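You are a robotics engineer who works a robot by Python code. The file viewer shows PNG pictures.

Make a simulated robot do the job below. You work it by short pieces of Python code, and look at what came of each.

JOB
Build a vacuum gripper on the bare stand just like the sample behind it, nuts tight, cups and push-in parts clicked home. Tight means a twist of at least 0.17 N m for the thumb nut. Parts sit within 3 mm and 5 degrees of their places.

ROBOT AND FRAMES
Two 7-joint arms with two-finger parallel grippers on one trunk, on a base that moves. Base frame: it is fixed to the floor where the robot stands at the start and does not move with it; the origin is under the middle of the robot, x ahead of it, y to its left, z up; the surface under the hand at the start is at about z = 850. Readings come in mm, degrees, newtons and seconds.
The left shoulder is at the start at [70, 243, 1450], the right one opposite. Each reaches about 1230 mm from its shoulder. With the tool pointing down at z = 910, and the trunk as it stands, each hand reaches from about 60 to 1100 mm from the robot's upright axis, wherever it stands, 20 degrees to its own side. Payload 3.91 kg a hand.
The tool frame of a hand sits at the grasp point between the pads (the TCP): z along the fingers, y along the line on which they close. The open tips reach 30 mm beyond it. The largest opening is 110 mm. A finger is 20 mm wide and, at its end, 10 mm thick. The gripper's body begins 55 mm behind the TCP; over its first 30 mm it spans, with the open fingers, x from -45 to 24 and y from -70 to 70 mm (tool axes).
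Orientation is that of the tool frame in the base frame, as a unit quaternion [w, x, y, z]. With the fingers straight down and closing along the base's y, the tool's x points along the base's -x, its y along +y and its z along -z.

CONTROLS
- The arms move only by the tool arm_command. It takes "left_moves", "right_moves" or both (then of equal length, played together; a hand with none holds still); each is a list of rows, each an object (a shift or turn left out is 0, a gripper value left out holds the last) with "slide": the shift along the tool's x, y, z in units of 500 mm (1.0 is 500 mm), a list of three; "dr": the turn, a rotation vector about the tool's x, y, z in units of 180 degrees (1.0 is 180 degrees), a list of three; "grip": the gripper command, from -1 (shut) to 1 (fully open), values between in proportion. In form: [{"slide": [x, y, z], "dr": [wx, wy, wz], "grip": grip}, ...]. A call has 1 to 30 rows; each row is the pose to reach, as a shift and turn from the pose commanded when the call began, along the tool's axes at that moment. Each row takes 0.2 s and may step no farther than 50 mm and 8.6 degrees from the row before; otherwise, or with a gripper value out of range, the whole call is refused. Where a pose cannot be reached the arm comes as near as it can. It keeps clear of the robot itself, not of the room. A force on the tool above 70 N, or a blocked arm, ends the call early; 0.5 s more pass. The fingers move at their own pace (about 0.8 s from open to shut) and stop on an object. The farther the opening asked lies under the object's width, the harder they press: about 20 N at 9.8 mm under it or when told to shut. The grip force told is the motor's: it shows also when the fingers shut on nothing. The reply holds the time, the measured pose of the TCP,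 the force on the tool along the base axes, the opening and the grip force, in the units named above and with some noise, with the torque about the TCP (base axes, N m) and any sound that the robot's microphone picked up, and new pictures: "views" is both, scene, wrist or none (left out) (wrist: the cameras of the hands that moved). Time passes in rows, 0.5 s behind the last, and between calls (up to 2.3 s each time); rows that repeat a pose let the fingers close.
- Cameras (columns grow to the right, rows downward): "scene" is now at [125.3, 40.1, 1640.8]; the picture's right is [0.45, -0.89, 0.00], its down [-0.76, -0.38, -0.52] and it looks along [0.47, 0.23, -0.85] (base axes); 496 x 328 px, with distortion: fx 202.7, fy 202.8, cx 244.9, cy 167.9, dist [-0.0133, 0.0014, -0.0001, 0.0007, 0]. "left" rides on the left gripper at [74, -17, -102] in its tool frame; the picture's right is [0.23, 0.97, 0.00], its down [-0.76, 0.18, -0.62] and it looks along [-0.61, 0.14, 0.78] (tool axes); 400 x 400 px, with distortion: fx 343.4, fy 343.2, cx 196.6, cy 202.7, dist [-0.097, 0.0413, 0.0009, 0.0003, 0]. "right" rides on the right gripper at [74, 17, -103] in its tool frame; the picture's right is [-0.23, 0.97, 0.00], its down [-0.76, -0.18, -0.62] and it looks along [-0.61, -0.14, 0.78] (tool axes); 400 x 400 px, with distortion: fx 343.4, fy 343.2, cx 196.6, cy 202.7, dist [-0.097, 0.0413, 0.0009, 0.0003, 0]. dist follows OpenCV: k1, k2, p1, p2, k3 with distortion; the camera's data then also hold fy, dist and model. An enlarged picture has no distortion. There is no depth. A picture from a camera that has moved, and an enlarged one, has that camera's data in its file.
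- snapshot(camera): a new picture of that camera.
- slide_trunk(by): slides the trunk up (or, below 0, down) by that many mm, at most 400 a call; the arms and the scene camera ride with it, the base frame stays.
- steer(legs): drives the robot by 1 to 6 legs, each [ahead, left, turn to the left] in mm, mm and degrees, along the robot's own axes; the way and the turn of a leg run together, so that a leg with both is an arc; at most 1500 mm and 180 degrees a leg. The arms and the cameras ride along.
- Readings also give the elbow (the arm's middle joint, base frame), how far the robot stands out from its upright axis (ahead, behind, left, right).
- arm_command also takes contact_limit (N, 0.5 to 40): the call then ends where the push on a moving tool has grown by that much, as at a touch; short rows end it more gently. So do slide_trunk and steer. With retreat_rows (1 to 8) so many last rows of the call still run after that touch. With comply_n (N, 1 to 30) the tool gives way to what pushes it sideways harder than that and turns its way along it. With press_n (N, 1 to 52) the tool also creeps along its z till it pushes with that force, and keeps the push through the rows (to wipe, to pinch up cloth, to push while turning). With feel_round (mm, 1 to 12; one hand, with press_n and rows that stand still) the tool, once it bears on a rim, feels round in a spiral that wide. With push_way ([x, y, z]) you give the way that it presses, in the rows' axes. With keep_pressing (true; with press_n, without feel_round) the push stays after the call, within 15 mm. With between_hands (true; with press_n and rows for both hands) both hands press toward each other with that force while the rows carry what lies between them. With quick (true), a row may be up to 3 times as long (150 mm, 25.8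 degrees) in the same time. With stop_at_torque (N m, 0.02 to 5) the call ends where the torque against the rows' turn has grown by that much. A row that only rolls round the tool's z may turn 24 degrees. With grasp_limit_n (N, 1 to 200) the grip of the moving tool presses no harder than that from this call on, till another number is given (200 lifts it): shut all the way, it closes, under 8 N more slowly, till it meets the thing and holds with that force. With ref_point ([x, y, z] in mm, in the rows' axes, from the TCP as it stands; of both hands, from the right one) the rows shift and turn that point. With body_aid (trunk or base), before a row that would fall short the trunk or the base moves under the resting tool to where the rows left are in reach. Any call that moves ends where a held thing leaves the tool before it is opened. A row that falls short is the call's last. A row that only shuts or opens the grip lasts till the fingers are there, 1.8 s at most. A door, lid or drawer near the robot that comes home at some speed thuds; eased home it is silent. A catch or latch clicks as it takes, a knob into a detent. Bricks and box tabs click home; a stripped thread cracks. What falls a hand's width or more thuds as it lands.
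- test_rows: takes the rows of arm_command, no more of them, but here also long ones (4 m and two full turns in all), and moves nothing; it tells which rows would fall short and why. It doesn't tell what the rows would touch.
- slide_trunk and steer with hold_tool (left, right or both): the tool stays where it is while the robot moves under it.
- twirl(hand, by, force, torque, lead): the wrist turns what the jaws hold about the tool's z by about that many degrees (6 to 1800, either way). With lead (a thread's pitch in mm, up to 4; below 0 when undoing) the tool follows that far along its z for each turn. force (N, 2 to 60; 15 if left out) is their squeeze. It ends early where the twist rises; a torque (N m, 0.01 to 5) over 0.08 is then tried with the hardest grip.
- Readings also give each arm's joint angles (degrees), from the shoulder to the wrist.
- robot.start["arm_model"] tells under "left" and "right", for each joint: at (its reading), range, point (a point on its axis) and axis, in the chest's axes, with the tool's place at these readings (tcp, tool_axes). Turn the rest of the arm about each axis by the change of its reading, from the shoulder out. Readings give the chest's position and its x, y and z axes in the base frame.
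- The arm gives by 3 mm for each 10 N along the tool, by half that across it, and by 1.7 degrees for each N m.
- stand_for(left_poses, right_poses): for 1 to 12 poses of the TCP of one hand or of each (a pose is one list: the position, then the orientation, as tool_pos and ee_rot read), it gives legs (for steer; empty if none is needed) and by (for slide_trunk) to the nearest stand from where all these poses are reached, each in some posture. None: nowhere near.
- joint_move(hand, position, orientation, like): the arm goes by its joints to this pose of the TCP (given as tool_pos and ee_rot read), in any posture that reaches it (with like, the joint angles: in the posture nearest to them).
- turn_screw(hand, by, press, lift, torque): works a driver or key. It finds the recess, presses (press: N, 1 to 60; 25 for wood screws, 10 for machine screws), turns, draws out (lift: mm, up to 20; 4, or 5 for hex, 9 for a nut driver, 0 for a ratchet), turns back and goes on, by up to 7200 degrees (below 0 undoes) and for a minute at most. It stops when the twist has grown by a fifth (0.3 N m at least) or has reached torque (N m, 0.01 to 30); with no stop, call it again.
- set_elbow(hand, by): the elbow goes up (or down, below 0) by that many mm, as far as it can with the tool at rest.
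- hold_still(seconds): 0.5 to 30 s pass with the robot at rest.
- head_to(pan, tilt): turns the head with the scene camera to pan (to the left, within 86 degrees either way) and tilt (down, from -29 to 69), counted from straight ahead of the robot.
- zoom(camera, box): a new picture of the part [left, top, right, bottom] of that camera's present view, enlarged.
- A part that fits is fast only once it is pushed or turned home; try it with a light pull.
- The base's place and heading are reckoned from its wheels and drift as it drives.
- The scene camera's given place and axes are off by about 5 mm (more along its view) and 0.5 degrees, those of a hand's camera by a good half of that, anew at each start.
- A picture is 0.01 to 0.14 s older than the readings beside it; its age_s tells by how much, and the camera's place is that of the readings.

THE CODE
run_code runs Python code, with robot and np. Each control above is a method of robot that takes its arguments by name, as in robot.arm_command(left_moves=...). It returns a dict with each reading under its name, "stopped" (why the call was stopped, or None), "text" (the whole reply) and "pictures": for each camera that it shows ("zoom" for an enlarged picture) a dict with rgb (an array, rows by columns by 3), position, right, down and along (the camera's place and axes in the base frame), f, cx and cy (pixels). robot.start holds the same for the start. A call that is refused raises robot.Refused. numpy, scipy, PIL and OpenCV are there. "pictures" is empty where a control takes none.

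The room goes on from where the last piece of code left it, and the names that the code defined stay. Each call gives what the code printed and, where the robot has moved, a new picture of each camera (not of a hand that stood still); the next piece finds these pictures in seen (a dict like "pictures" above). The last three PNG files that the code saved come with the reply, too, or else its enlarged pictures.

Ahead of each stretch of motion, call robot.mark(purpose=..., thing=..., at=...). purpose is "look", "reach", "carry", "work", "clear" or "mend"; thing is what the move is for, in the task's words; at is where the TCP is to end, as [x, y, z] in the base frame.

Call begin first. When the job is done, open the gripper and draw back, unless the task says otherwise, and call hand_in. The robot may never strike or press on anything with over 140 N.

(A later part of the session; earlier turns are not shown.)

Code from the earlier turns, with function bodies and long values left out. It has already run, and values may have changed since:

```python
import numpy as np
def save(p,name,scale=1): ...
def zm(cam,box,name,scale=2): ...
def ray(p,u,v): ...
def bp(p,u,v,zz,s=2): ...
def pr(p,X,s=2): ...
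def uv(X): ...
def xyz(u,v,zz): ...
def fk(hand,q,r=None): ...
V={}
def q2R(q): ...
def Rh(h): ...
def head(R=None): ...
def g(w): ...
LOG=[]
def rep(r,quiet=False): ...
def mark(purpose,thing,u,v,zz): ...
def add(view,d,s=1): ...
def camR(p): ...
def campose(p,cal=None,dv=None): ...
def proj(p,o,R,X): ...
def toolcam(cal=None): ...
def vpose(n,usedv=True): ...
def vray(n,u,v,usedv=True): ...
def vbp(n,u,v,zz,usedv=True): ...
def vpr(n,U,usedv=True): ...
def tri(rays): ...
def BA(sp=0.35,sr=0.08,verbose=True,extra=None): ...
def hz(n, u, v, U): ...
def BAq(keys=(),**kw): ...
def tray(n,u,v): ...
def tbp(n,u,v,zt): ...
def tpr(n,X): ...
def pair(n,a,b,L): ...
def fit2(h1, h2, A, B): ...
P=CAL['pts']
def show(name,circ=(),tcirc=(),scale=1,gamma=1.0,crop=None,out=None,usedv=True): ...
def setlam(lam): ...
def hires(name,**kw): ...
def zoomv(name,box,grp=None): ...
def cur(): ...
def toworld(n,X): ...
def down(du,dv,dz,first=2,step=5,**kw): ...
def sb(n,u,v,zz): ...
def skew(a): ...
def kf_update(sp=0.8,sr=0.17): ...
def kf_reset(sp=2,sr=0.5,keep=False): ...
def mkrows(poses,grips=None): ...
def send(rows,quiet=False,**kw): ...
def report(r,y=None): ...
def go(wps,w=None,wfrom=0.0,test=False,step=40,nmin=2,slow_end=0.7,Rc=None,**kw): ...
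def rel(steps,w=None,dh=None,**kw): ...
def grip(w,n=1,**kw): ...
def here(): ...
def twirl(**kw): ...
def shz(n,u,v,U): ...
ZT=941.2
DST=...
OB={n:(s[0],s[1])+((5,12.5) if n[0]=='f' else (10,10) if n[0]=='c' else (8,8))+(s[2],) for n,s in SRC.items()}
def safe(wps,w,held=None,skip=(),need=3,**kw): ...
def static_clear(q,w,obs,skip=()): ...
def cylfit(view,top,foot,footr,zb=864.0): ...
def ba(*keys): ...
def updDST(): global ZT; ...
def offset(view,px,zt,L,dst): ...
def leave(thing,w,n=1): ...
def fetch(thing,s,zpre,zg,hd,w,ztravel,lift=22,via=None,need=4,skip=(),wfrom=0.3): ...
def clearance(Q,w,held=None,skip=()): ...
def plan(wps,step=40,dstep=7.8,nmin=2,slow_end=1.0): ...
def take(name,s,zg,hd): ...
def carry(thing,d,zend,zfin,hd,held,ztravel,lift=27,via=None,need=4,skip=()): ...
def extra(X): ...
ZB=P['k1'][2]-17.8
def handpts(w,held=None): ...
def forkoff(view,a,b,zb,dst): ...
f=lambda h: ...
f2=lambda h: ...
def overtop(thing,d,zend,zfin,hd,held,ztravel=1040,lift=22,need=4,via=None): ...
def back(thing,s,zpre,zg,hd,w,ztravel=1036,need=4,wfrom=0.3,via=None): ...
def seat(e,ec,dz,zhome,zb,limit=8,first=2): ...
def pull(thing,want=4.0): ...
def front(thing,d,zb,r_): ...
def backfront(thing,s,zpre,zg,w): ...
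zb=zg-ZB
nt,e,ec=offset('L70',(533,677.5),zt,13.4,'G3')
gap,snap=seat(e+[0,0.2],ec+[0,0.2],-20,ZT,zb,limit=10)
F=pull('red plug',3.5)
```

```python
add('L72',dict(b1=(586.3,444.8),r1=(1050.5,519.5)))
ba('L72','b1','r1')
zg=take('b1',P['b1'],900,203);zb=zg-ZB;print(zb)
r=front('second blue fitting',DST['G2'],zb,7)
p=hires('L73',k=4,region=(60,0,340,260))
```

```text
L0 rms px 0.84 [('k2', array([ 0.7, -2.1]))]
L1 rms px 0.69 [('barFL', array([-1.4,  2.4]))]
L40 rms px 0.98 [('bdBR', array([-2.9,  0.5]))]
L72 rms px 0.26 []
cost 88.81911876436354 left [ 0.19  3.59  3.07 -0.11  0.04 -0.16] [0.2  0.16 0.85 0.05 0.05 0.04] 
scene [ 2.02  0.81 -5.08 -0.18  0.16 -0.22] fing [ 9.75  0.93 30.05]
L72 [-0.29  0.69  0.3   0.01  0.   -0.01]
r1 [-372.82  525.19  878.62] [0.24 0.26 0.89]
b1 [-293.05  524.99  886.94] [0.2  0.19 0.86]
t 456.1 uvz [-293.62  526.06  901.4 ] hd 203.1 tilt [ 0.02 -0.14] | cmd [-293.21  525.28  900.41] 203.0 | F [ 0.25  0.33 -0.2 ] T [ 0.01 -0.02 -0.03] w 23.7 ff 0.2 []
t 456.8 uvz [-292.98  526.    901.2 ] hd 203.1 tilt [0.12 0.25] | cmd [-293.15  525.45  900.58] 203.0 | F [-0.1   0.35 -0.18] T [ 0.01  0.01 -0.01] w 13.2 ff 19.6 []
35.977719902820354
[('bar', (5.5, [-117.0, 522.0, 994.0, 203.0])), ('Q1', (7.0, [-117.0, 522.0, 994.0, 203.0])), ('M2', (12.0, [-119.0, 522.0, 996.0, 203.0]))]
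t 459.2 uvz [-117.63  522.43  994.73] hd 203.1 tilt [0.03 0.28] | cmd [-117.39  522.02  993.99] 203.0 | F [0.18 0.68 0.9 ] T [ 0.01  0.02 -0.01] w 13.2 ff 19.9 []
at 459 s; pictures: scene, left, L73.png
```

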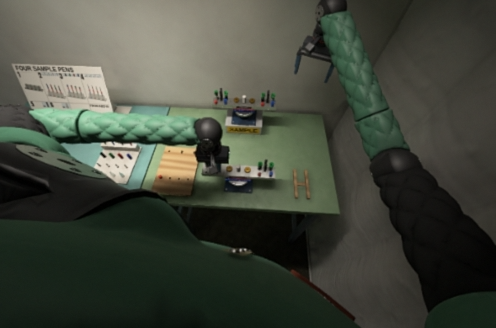

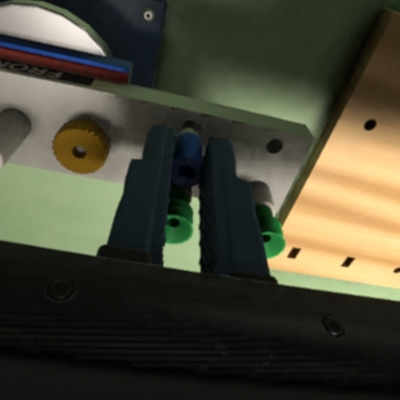

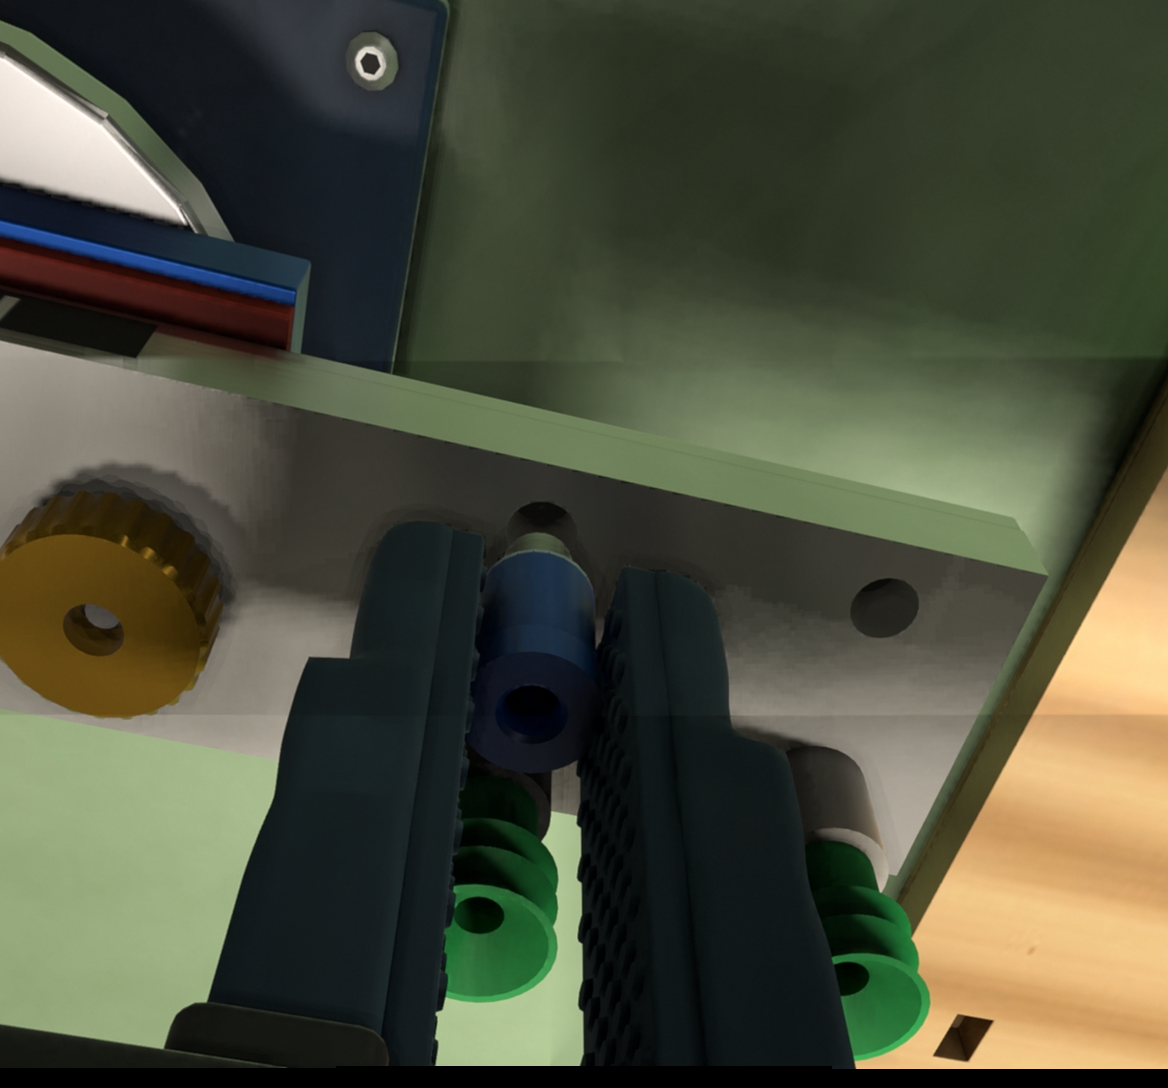

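```python
def pull2(thing):
    za=uv(cur()[0])[2];F=pull(thing,4.5)
    if F>-2.5: F=pull(thing,3.0)
    assert F<-2.5 and uv(cur()[0])[2]-za<1.2
add('L73',dict(G1=(884.5,607.5),scFL=(370.5,63.5),nutL=(93.5,629.5)))
ba('L73');updDST()
zt=zg-P['b1'][2]-0.4
nt,e,ec=offset('L73',(531.5,713),zt,zb-zt,'G2')
gap,snap=seat(e,ec,-21.5,ZT,zb,limit=10)
p=hires('L74',k=4,region=(100,60,300,230))
assert snap
pull2('second blue fitting')
r=leave('second blue fitting',24);OB['G2']=DST['G2']+(7.3,7.3,962.5)
r=backfront('last red plug',P['r1'],917,898,24)
p=hires('L75',k=3)
```

```text
L0 rms px 0.84 [('k2', array([ 0.7, -2.1]))]
L1 rms px 0.69 [('barFL', array([-1.4,  2.4]))]
L40 rms px 0.99 [('bdBR', array([-3. ,  0.4]))]
L73 rms px 0.22 []
cost 90.48647365978805 left [ 0.22  3.59  3.04 -0.11  0.04 -0.16] [0.2  0.15 0.85 0.04 0.05 0.04] 
scene [ 1.95  0.78 -5.13 -0.18  0.16 -0.22] fing [ 9.75  0.94 30.06]
L73 [-0.34 -0.91 -0.46 -0.    0.   -0.  ]
bar [-33.26 538.06] 0.11 940.81 max res 0.13
in tool [ 0.26 -0.11 13.82] bottom at [-116.8   521.68  958.29] error [-0.52  0.23] error by cmd [-0.05  0.12]
t 461.6 uvz [-117.3   522.06  976.82] hd 203.1 tilt [0.2  0.39] | cmd [-117.64  522.16  976.83] 203.0 | F [ 1.71  1.99 -2.3 ] T [ 0.06  0.01 -0.01] w 13.2 ff 19.6 ['heard: snap', "stopped in row 8 (left hand): the force on the tool changed by as much as was asked; the commanded pose now lies on the row's line, as far along as the tool got"]
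gap 0.036741810232001626 snap True
t 462.3 uvz [-117.32  522.02  976.78] hd 203.1 tilt [0.2 0.4] | cmd [-117.63  522.15  978.09] 203.0 | F [ 2.9   2.18 -4.69] T [ 0.09 -0.    0.03] w 13.2 ff 20.0 []
pull -4.69 rise -0.04
t 464.1 uvz [-117.36  521.92  976.97] hd 203.1 tilt [0.24 0.32] | cmd [-117.58  522.1   977.47] 203.0 | F [ 0.57  0.35 -0.49] T [-0.01  0.02  0.  ] w 24.2 ff 0.2 []
[('G2', (4.7, [-118.0, 522.0, 996.0, 203.0])), ('Q1', (7.1, [-118.0, 522.0, 996.0, 203.0])), ('r1', (9.3, [-373.0, 525.0, 917.0, 203.0]))]
t 467.2 uvz [-373.05  524.91  918.92] hd 203.1 tilt [-0.02 -0.06] | cmd [-372.91  525.09  917.86] 203.0 | F [0.03 0.32 0.5 ] T [ 0.01 -0.02  0.  ] w 24.2 ff 0.0 []
at 467 s; pictures: scene, left, L74.png, L75.png
```

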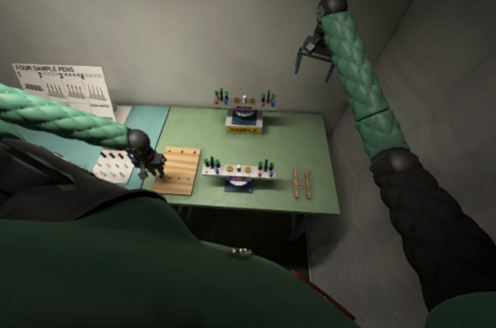

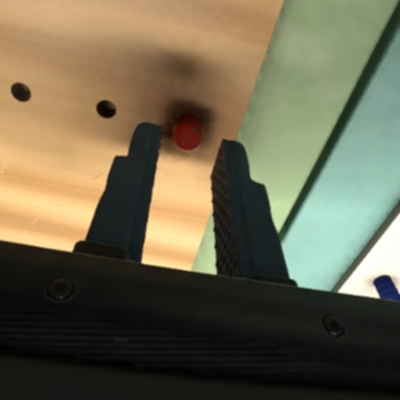

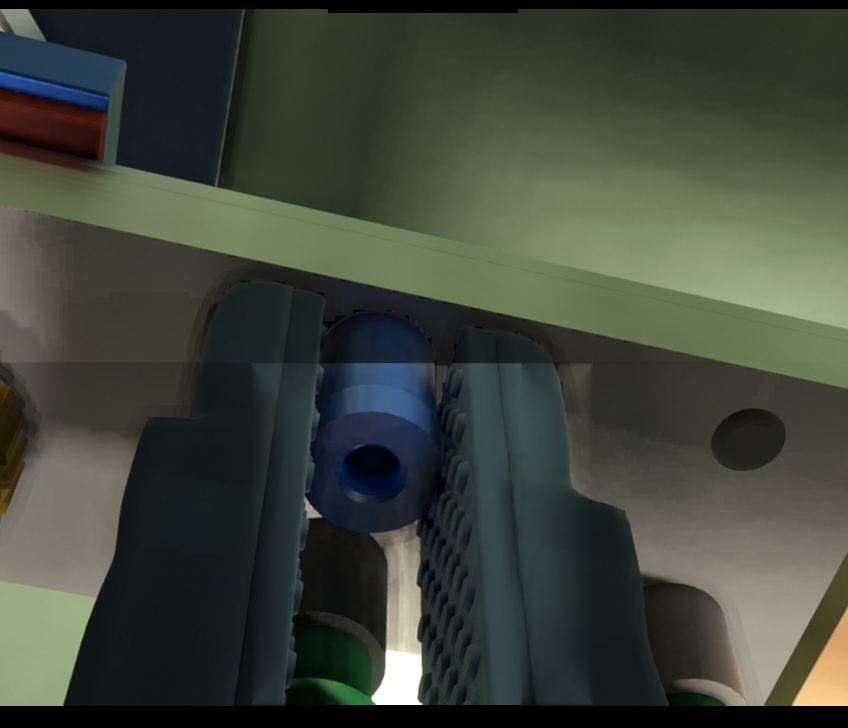

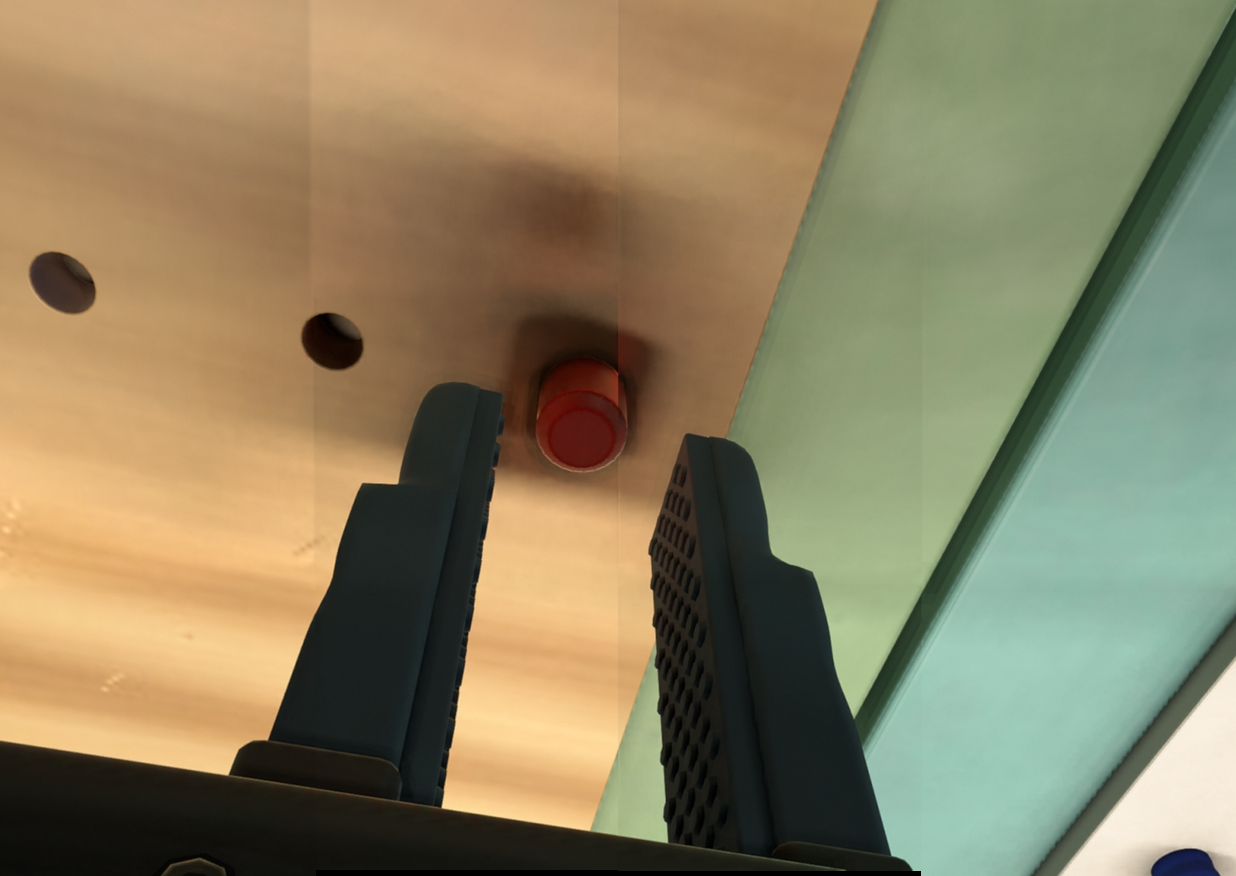

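```python
add('L75',dict(r1=(581.5,438)))
ba('L75','r1')
zg=take('r1',P['r1'],898.5,203);zb=zg-ZB;print(zb)
r=front('last red plug',DST['G1'],zb,7)
p=hires('L76',k=4,region=(0,0,300,260))
```

```text
L0 rms px 0.84 [('k2', array([ 0.7, -2.1]))]
L1 rms px 0.69 [('barFL', array([-1.4,  2.4]))]
L40 rms px 0.99 [('bdBR', array([-3. ,  0.4]))]
L75 rms px 0.11 []
cost 90.73976539466284 left [ 0.21  3.58  3.03 -0.11  0.04 -0.16] [0.2  0.15 0.85 0.04 0.05 0.04] 
scene [ 1.98  0.81 -5.14 -0.18  0.16 -0.22] fing [ 9.75  0.94 30.05]
L75 [ 0.34  0.08  0.18  0.   -0.    0.  ]
r1 [-372.84  525.15  878.64] [0.24 0.25 0.89]
t 468.2 uvz [-373.01  525.33  899.43] hd 203.1 tilt [-0.07  0.03] | cmd [-372.89  525.19  898.8 ] 203.0 | F [ 0.93 -0.61 -0.6 ] T [ 0.02 -0.04 -0.04] w 24.2 ff 0.1 []
t 469.0 uvz [-372.71  525.47  899.42] hd 203.1 tilt [-0.02 -0.06] | cmd [-372.86  525.23  898.96] 203.0 | F [0.16 0.35 0.02] T [ 0.    0.   -0.02] w 12.9 ff 20.0 []
34.198640260121465
[('bar', (5.6, [-161.0, 522.0, 992.0, 203.0])), ('Q1', (7.1, [-161.0, 522.0, 992.0, 203.0])), ('M1', (11.9, [-163.0, 522.0, 994.0, 203.0]))]
t 471.6 uvz [-160.98  520.61  992.05] hd 203.0 tilt [-0.08 -0.02] | cmd [-161.23  521.49  992.  ] 203.0 | F [ 0.15 -0.17 -1.  ] T [-0.03 -0.03 -0.02] w 12.9 ff 20.1 []
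at 472 s; pictures: scene, left, L76.png
```

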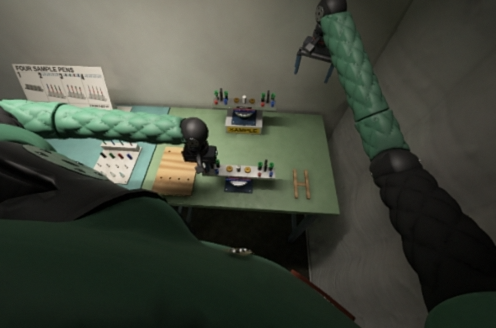

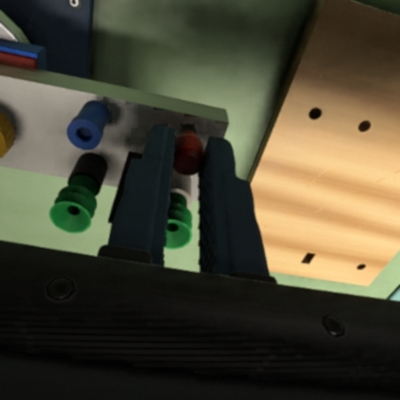

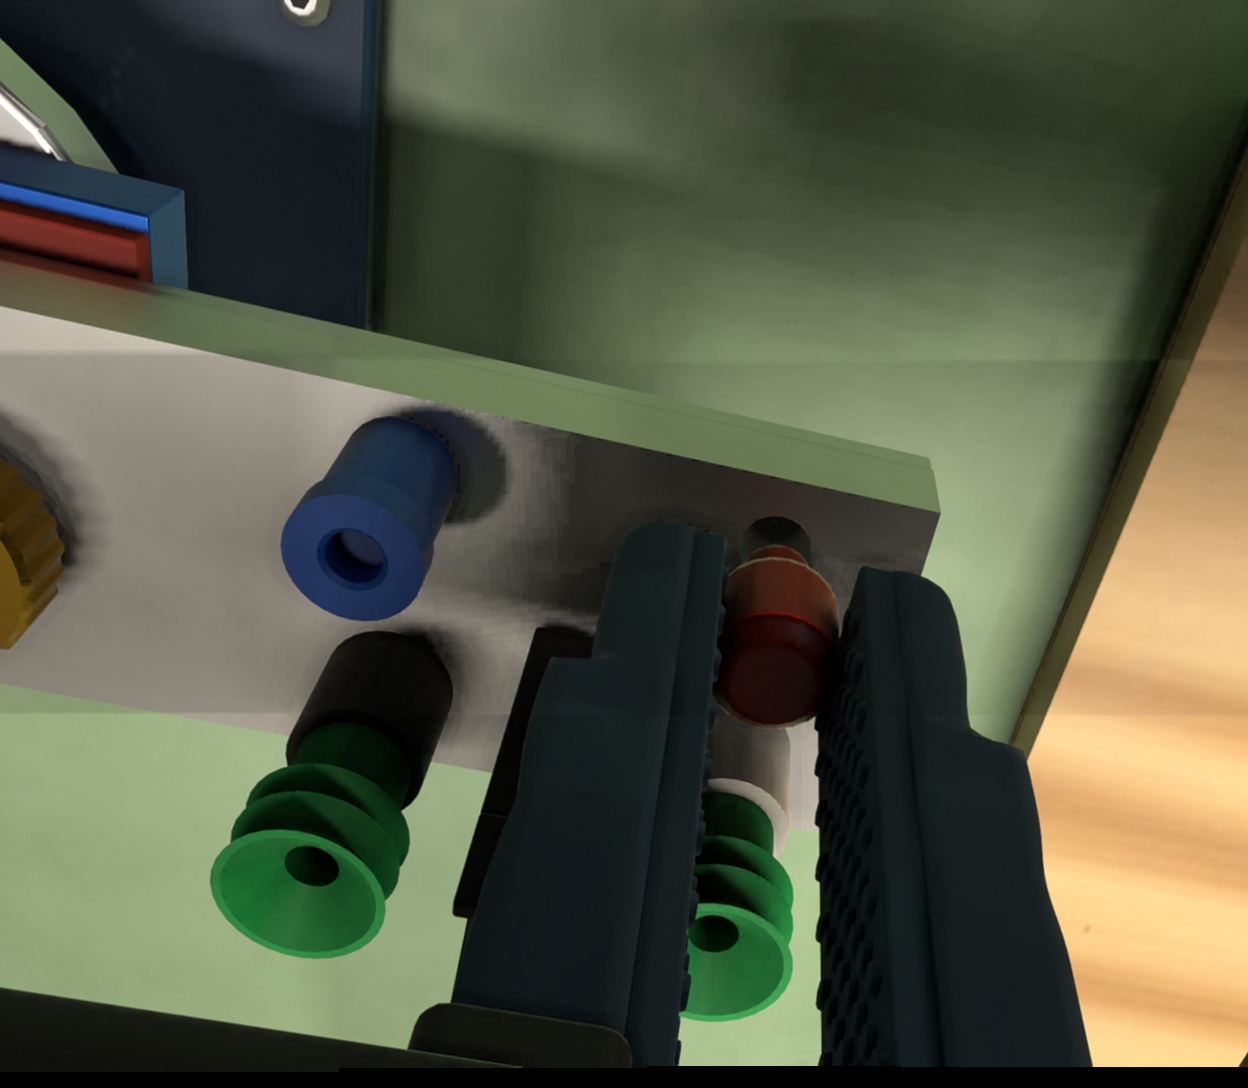

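```python
add('L76',dict(G1=(776.5,548.5)))
ba('L76');updDST()
print('blue top',vbp('L76',352,558,ZT+21.7),DST['G2'])
zt=zg-P['r1'][2]-0.2
nt,e,ec=offset('L76',(771.5,681),zt,13.4,'G1')
gap,snap=seat(e+[0,0.2],ec+[0,0.2],-20.5,ZT,zb,limit=10)
p=hires('L77',k=4,region=(100,60,300,230))
assert snap
pull2('last red plug')
```

```text
L0 rms px 0.84 [('k2', array([ 0.7, -2.1]))]
L1 rms px 0.69 [('barFL', array([-1.4,  2.4]))]
L40 rms px 0.99 [('bdBR', array([-3. ,  0.4]))]
L76 rms px 0.14 []
cost 90.93608606576333 left [ 0.2   3.58  3.05 -0.11  0.04 -0.16] [0.19 0.15 0.84 0.04 0.05 0.04] 
scene [ 2.01  0.81 -5.11 -0.18  0.16 -0.22] fing [ 9.75  0.94 30.04]
L76 [ 0.09  0.32  0.12  0.   -0.    0.  ]
bar [-33.24 538.06] 0.12 940.8 max res 0.13
blue top [-116.84  522.02  962.5 ] (np.float64(-117.30394859048457), np.float64(521.8868710986308))
in tool [-0.34 -0.11 20.59] bottom at [-161.17  521.14  958.18] error [-0.13  0.66] error by cmd [-0.18 -0.03]
t 474.0 uvz [-161.28  521.6   974.6 ] hd 203.0 tilt [-0.05 -0.17] | cmd [-161.37  521.94  974.6 ] 203.0 | F [ 1.62 -1.56  1.6 ] T [-0.04 -0.07 -0.05] w 12.9 ff 20.4 ['heard: snap', "stopped in row 8 (left hand): the force on the tool changed by as much as was asked; the commanded pose now lies on the row's line, as far along as the tool got"]
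gap -0.40407975844198063 snap True
t 474.7 uvz [-161.29  521.58  974.61] hd 203.0 tilt [-0.01 -0.22] | cmd [-161.37  521.94  976.78] 203.0 | F [ 2.84 -2.09 -6.06] T [-0.07 -0.09 -0.01] w 12.9 ff 20.1 []
pull -6.06 rise 0.01
at 475 s; pictures: scene, left, L77.png
```

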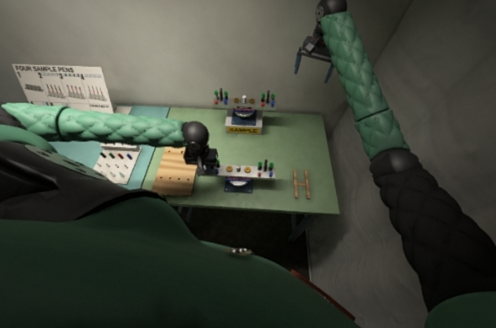

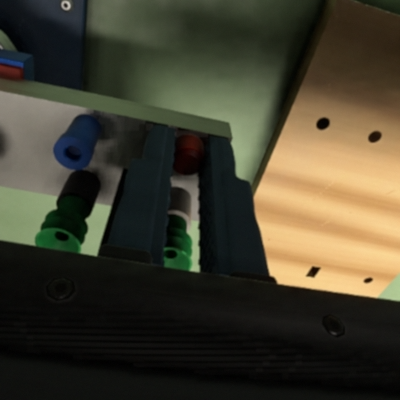

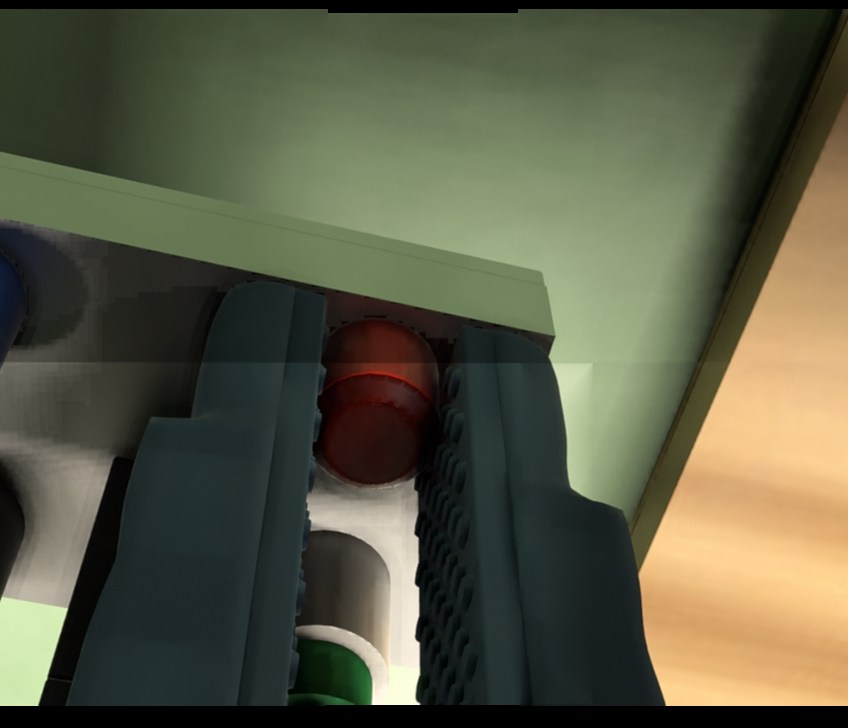

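```python
r=leave('last red plug',24);OB['G1']=DST['G1']+(7,7,954.5)
u0,v0,z0,h0=here()
wps=[(u0,v0,z0+26,203),(u0-35,v0-4,1025,203),(-320,530,1050,203)]
safe(wps,24,skip=('board',),need=4)
mark('clear','vacuum gripper',-320,530,1050)
r=go(wps,w=110,wfrom=0.55)
for n,b in dict(fl=[198,150,244,192],fr=[236,150,282,192],fall=[195,82,285,198]).items():
    p=zm('scene',b,n);p['cam']='scene';V['s_'+n]=p
```

```text
t 476.4 uvz [-161.27  521.37  974.6 ] hd 203.0 tilt [-0.01 -0.08] | cmd [-161.35  521.83  975.61] 203.0 | F [ 0.53  0.51 -0.7 ] T [ 0.03  0.02 -0.03] w 23.7 ff 0.0 []
[('Q1', (7.2, [-162.0, 522.0, 1001.0, 203.0])), ('M1', (12.5, [-170.0, 521.0, 1012.0, 203.0])), ('G1', (15.1, [-162.0, 522.0, 999.0, 203.0]))]
t 478.6 uvz [-319.49  530.29 1051.28] hd 203.0 tilt [0.02 0.13] | cmd [-319.88  530.05 1050.5 ] 203.0 | F [ 0.59 -0.14 -1.1 ] T [-0.03  0.    0.01] w 109.9 ff 0.0 []
at 479 s; pictures: scene, left, fl.png, fr.png, fall.png
```

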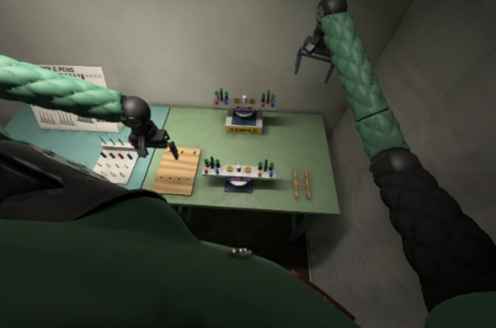

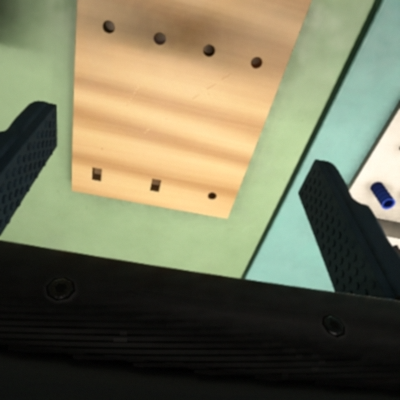

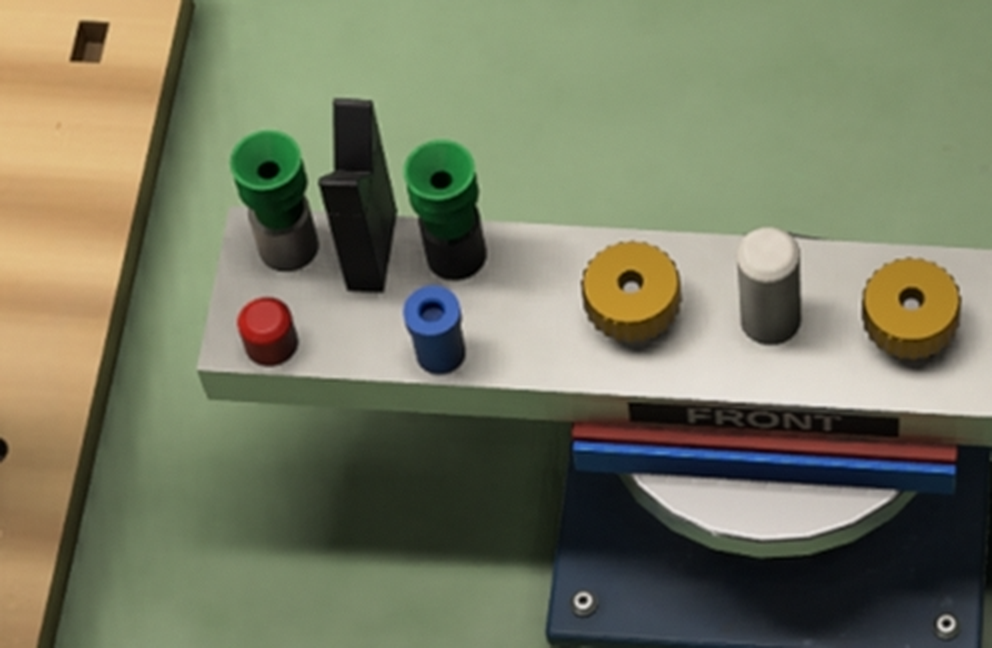

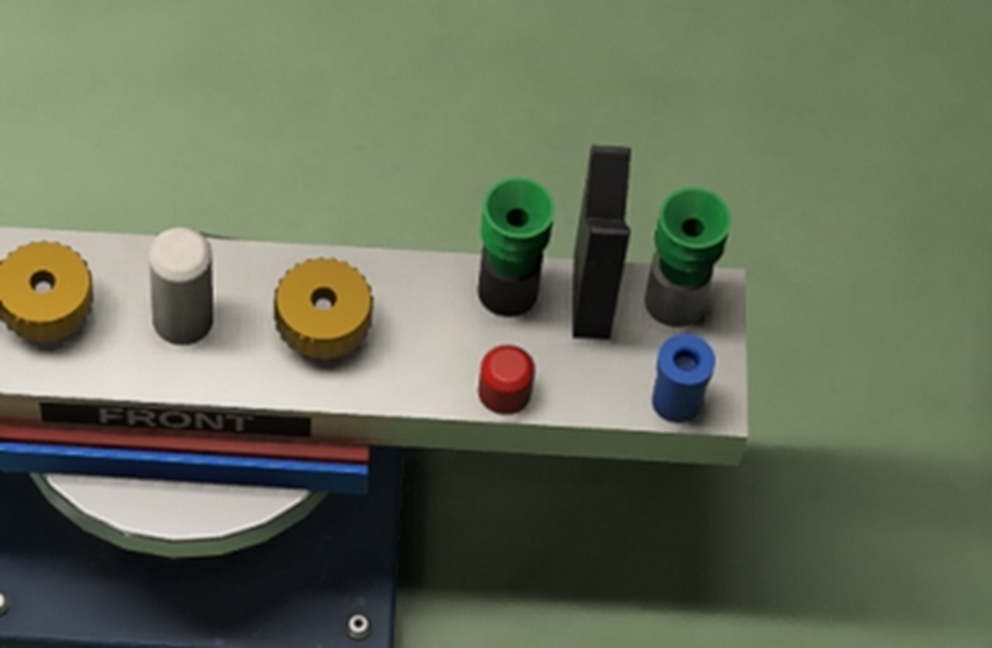

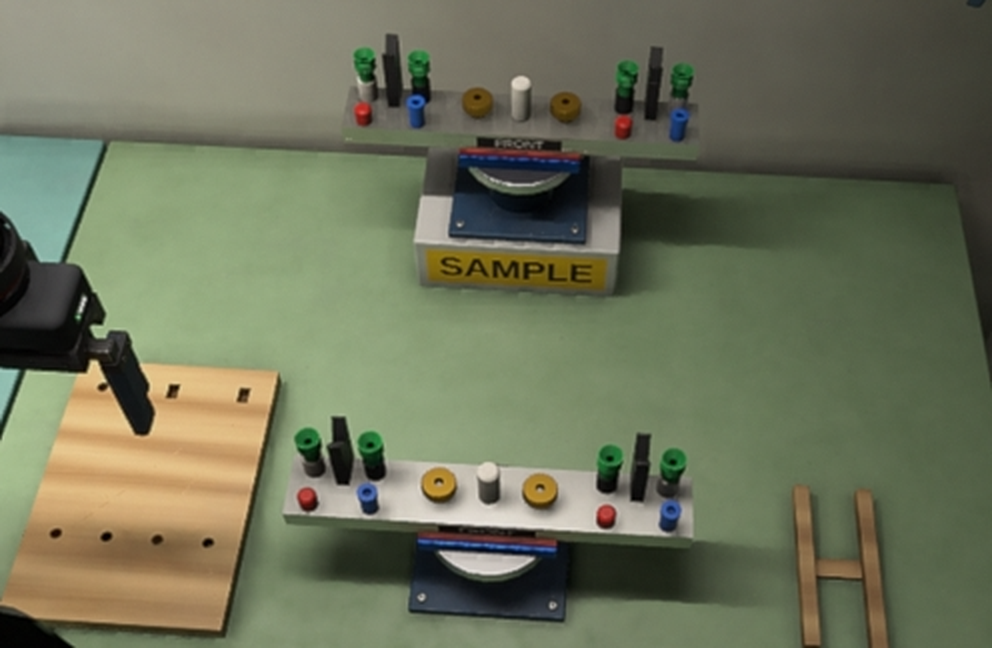

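```python
zsamp=1004.4
nom=dict(cup1=(-128.1,14),cup2=(-84.1,14),cup3=(84.1,14),cup4=(128.1,14),red1=(-128.1,-16),blue2=(-84.1,-16),red3=(84.1,-16),blue4=(128.1,-16),white=(0,0),nutL=(-36,0),nutR=(36,0),vL=(-106.1,1),vR=(106.1,1))
samp=dict(cup1=('s_sl',302,137),cup2=('s_sl',452,144),cup3=('s_sr',534,172),cup4=('s_sr',686,180),red1=('s_sl',299,282),blue2=('s_sl',445,267),red3=('s_sr',524,319),blue4=('s_sr',679,304),white=('s_sl',735,211),nutL=('s_sl',613,255),nutR=('s_sl',857,267),vL=('s_sl',368,135),vR=('s_sr',613,172))
mine=dict(cup1=('s_fl',266,159),cup2=('s_fl',440,170),cup3=('s_fr',519,208),cup4=('s_fr',694,217),red1=('s_fl',264,316),blue2=('s_fl',431,309),red3=('s_fr',508,365),blue4=('s_fr',686,358),white=('s_fl',769,250),nutL=('s_fl',630,281),nutR=('s_fl',912,298),vL=('s_fl',337,182),vR=('s_fr',609,231))
cs=(sb('s_sl',613,255,zsamp+16)+sb('s_sl',857,267,zsamp+16))/2;cm=(sb('s_fl',630,281,ZT+16)+sb('s_fl',912,298,ZT+16))/2
for n in nom:
    out=[]
    for tab,c,z0,ang in ((samp,cs,zsamp,-0.19),(mine,cm,ZT,0.12)):
        a=np.radians(ang);U=c[:2]+np.array([nom[n][0],nom[n][1]+nom[n][0]*a]);X=shz(*tab[n],U);out.append(np.r_[X[:2]-U,X[2]-z0].round(1))
    print(n,'sample',out[0],'mine',out[1])
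print(sorted({l['text'].split('heard:')[1].split('\n')[0] for l in LOG if 'heard:' in l['text']}),sum('heard:' in l['text'] for l in LOG))
```

```text
cup1 sample [ 0.9  0.2 40.7] mine [-0.  -0.  42.5]
cup2 sample [ 0.8  0.1 41. ] mine [ 0.   0.  41.9]
cup3 sample [-0.4  0.  41.3] mine [-0.3  0.  41.6]
cup4 sample [-0.6  0.1 41.2] mine [-0.6  0.1 41.8]
red1 sample [ 1.   0.3 13.6] mine [ 0.1  0.  15.3]
blue2 sample [ 0.7  0.1 22. ] mine [-0.2 -0.1 23.9]
red3 sample [-0.4  0.  13.8] mine [-0.4  0.  14.7]
blue4 sample [-0.4  0.  22.1] mine [-0.5  0.1 23.2]
white sample [-0.  -0.  33.9] mine [-0.1 -0.  35.2]
nutL sample [ 0.   0.  15.9] mine [-0.1 -0.  16.3]
nutR sample [-0.1 -0.  16.1] mine [ 0.2  0.  15.8]
vL sample [ 1.1  0.2 52.9] mine [-0.3 -0.1 54.3]
vR sample [-0.8  0.1 53. ] mine [-0.8  0.1 53.6]
[' snap'] 9
at 479 s; pictures: none, as the robot has not moved
```

Request:
hand_in()

```text
Handed in.
```

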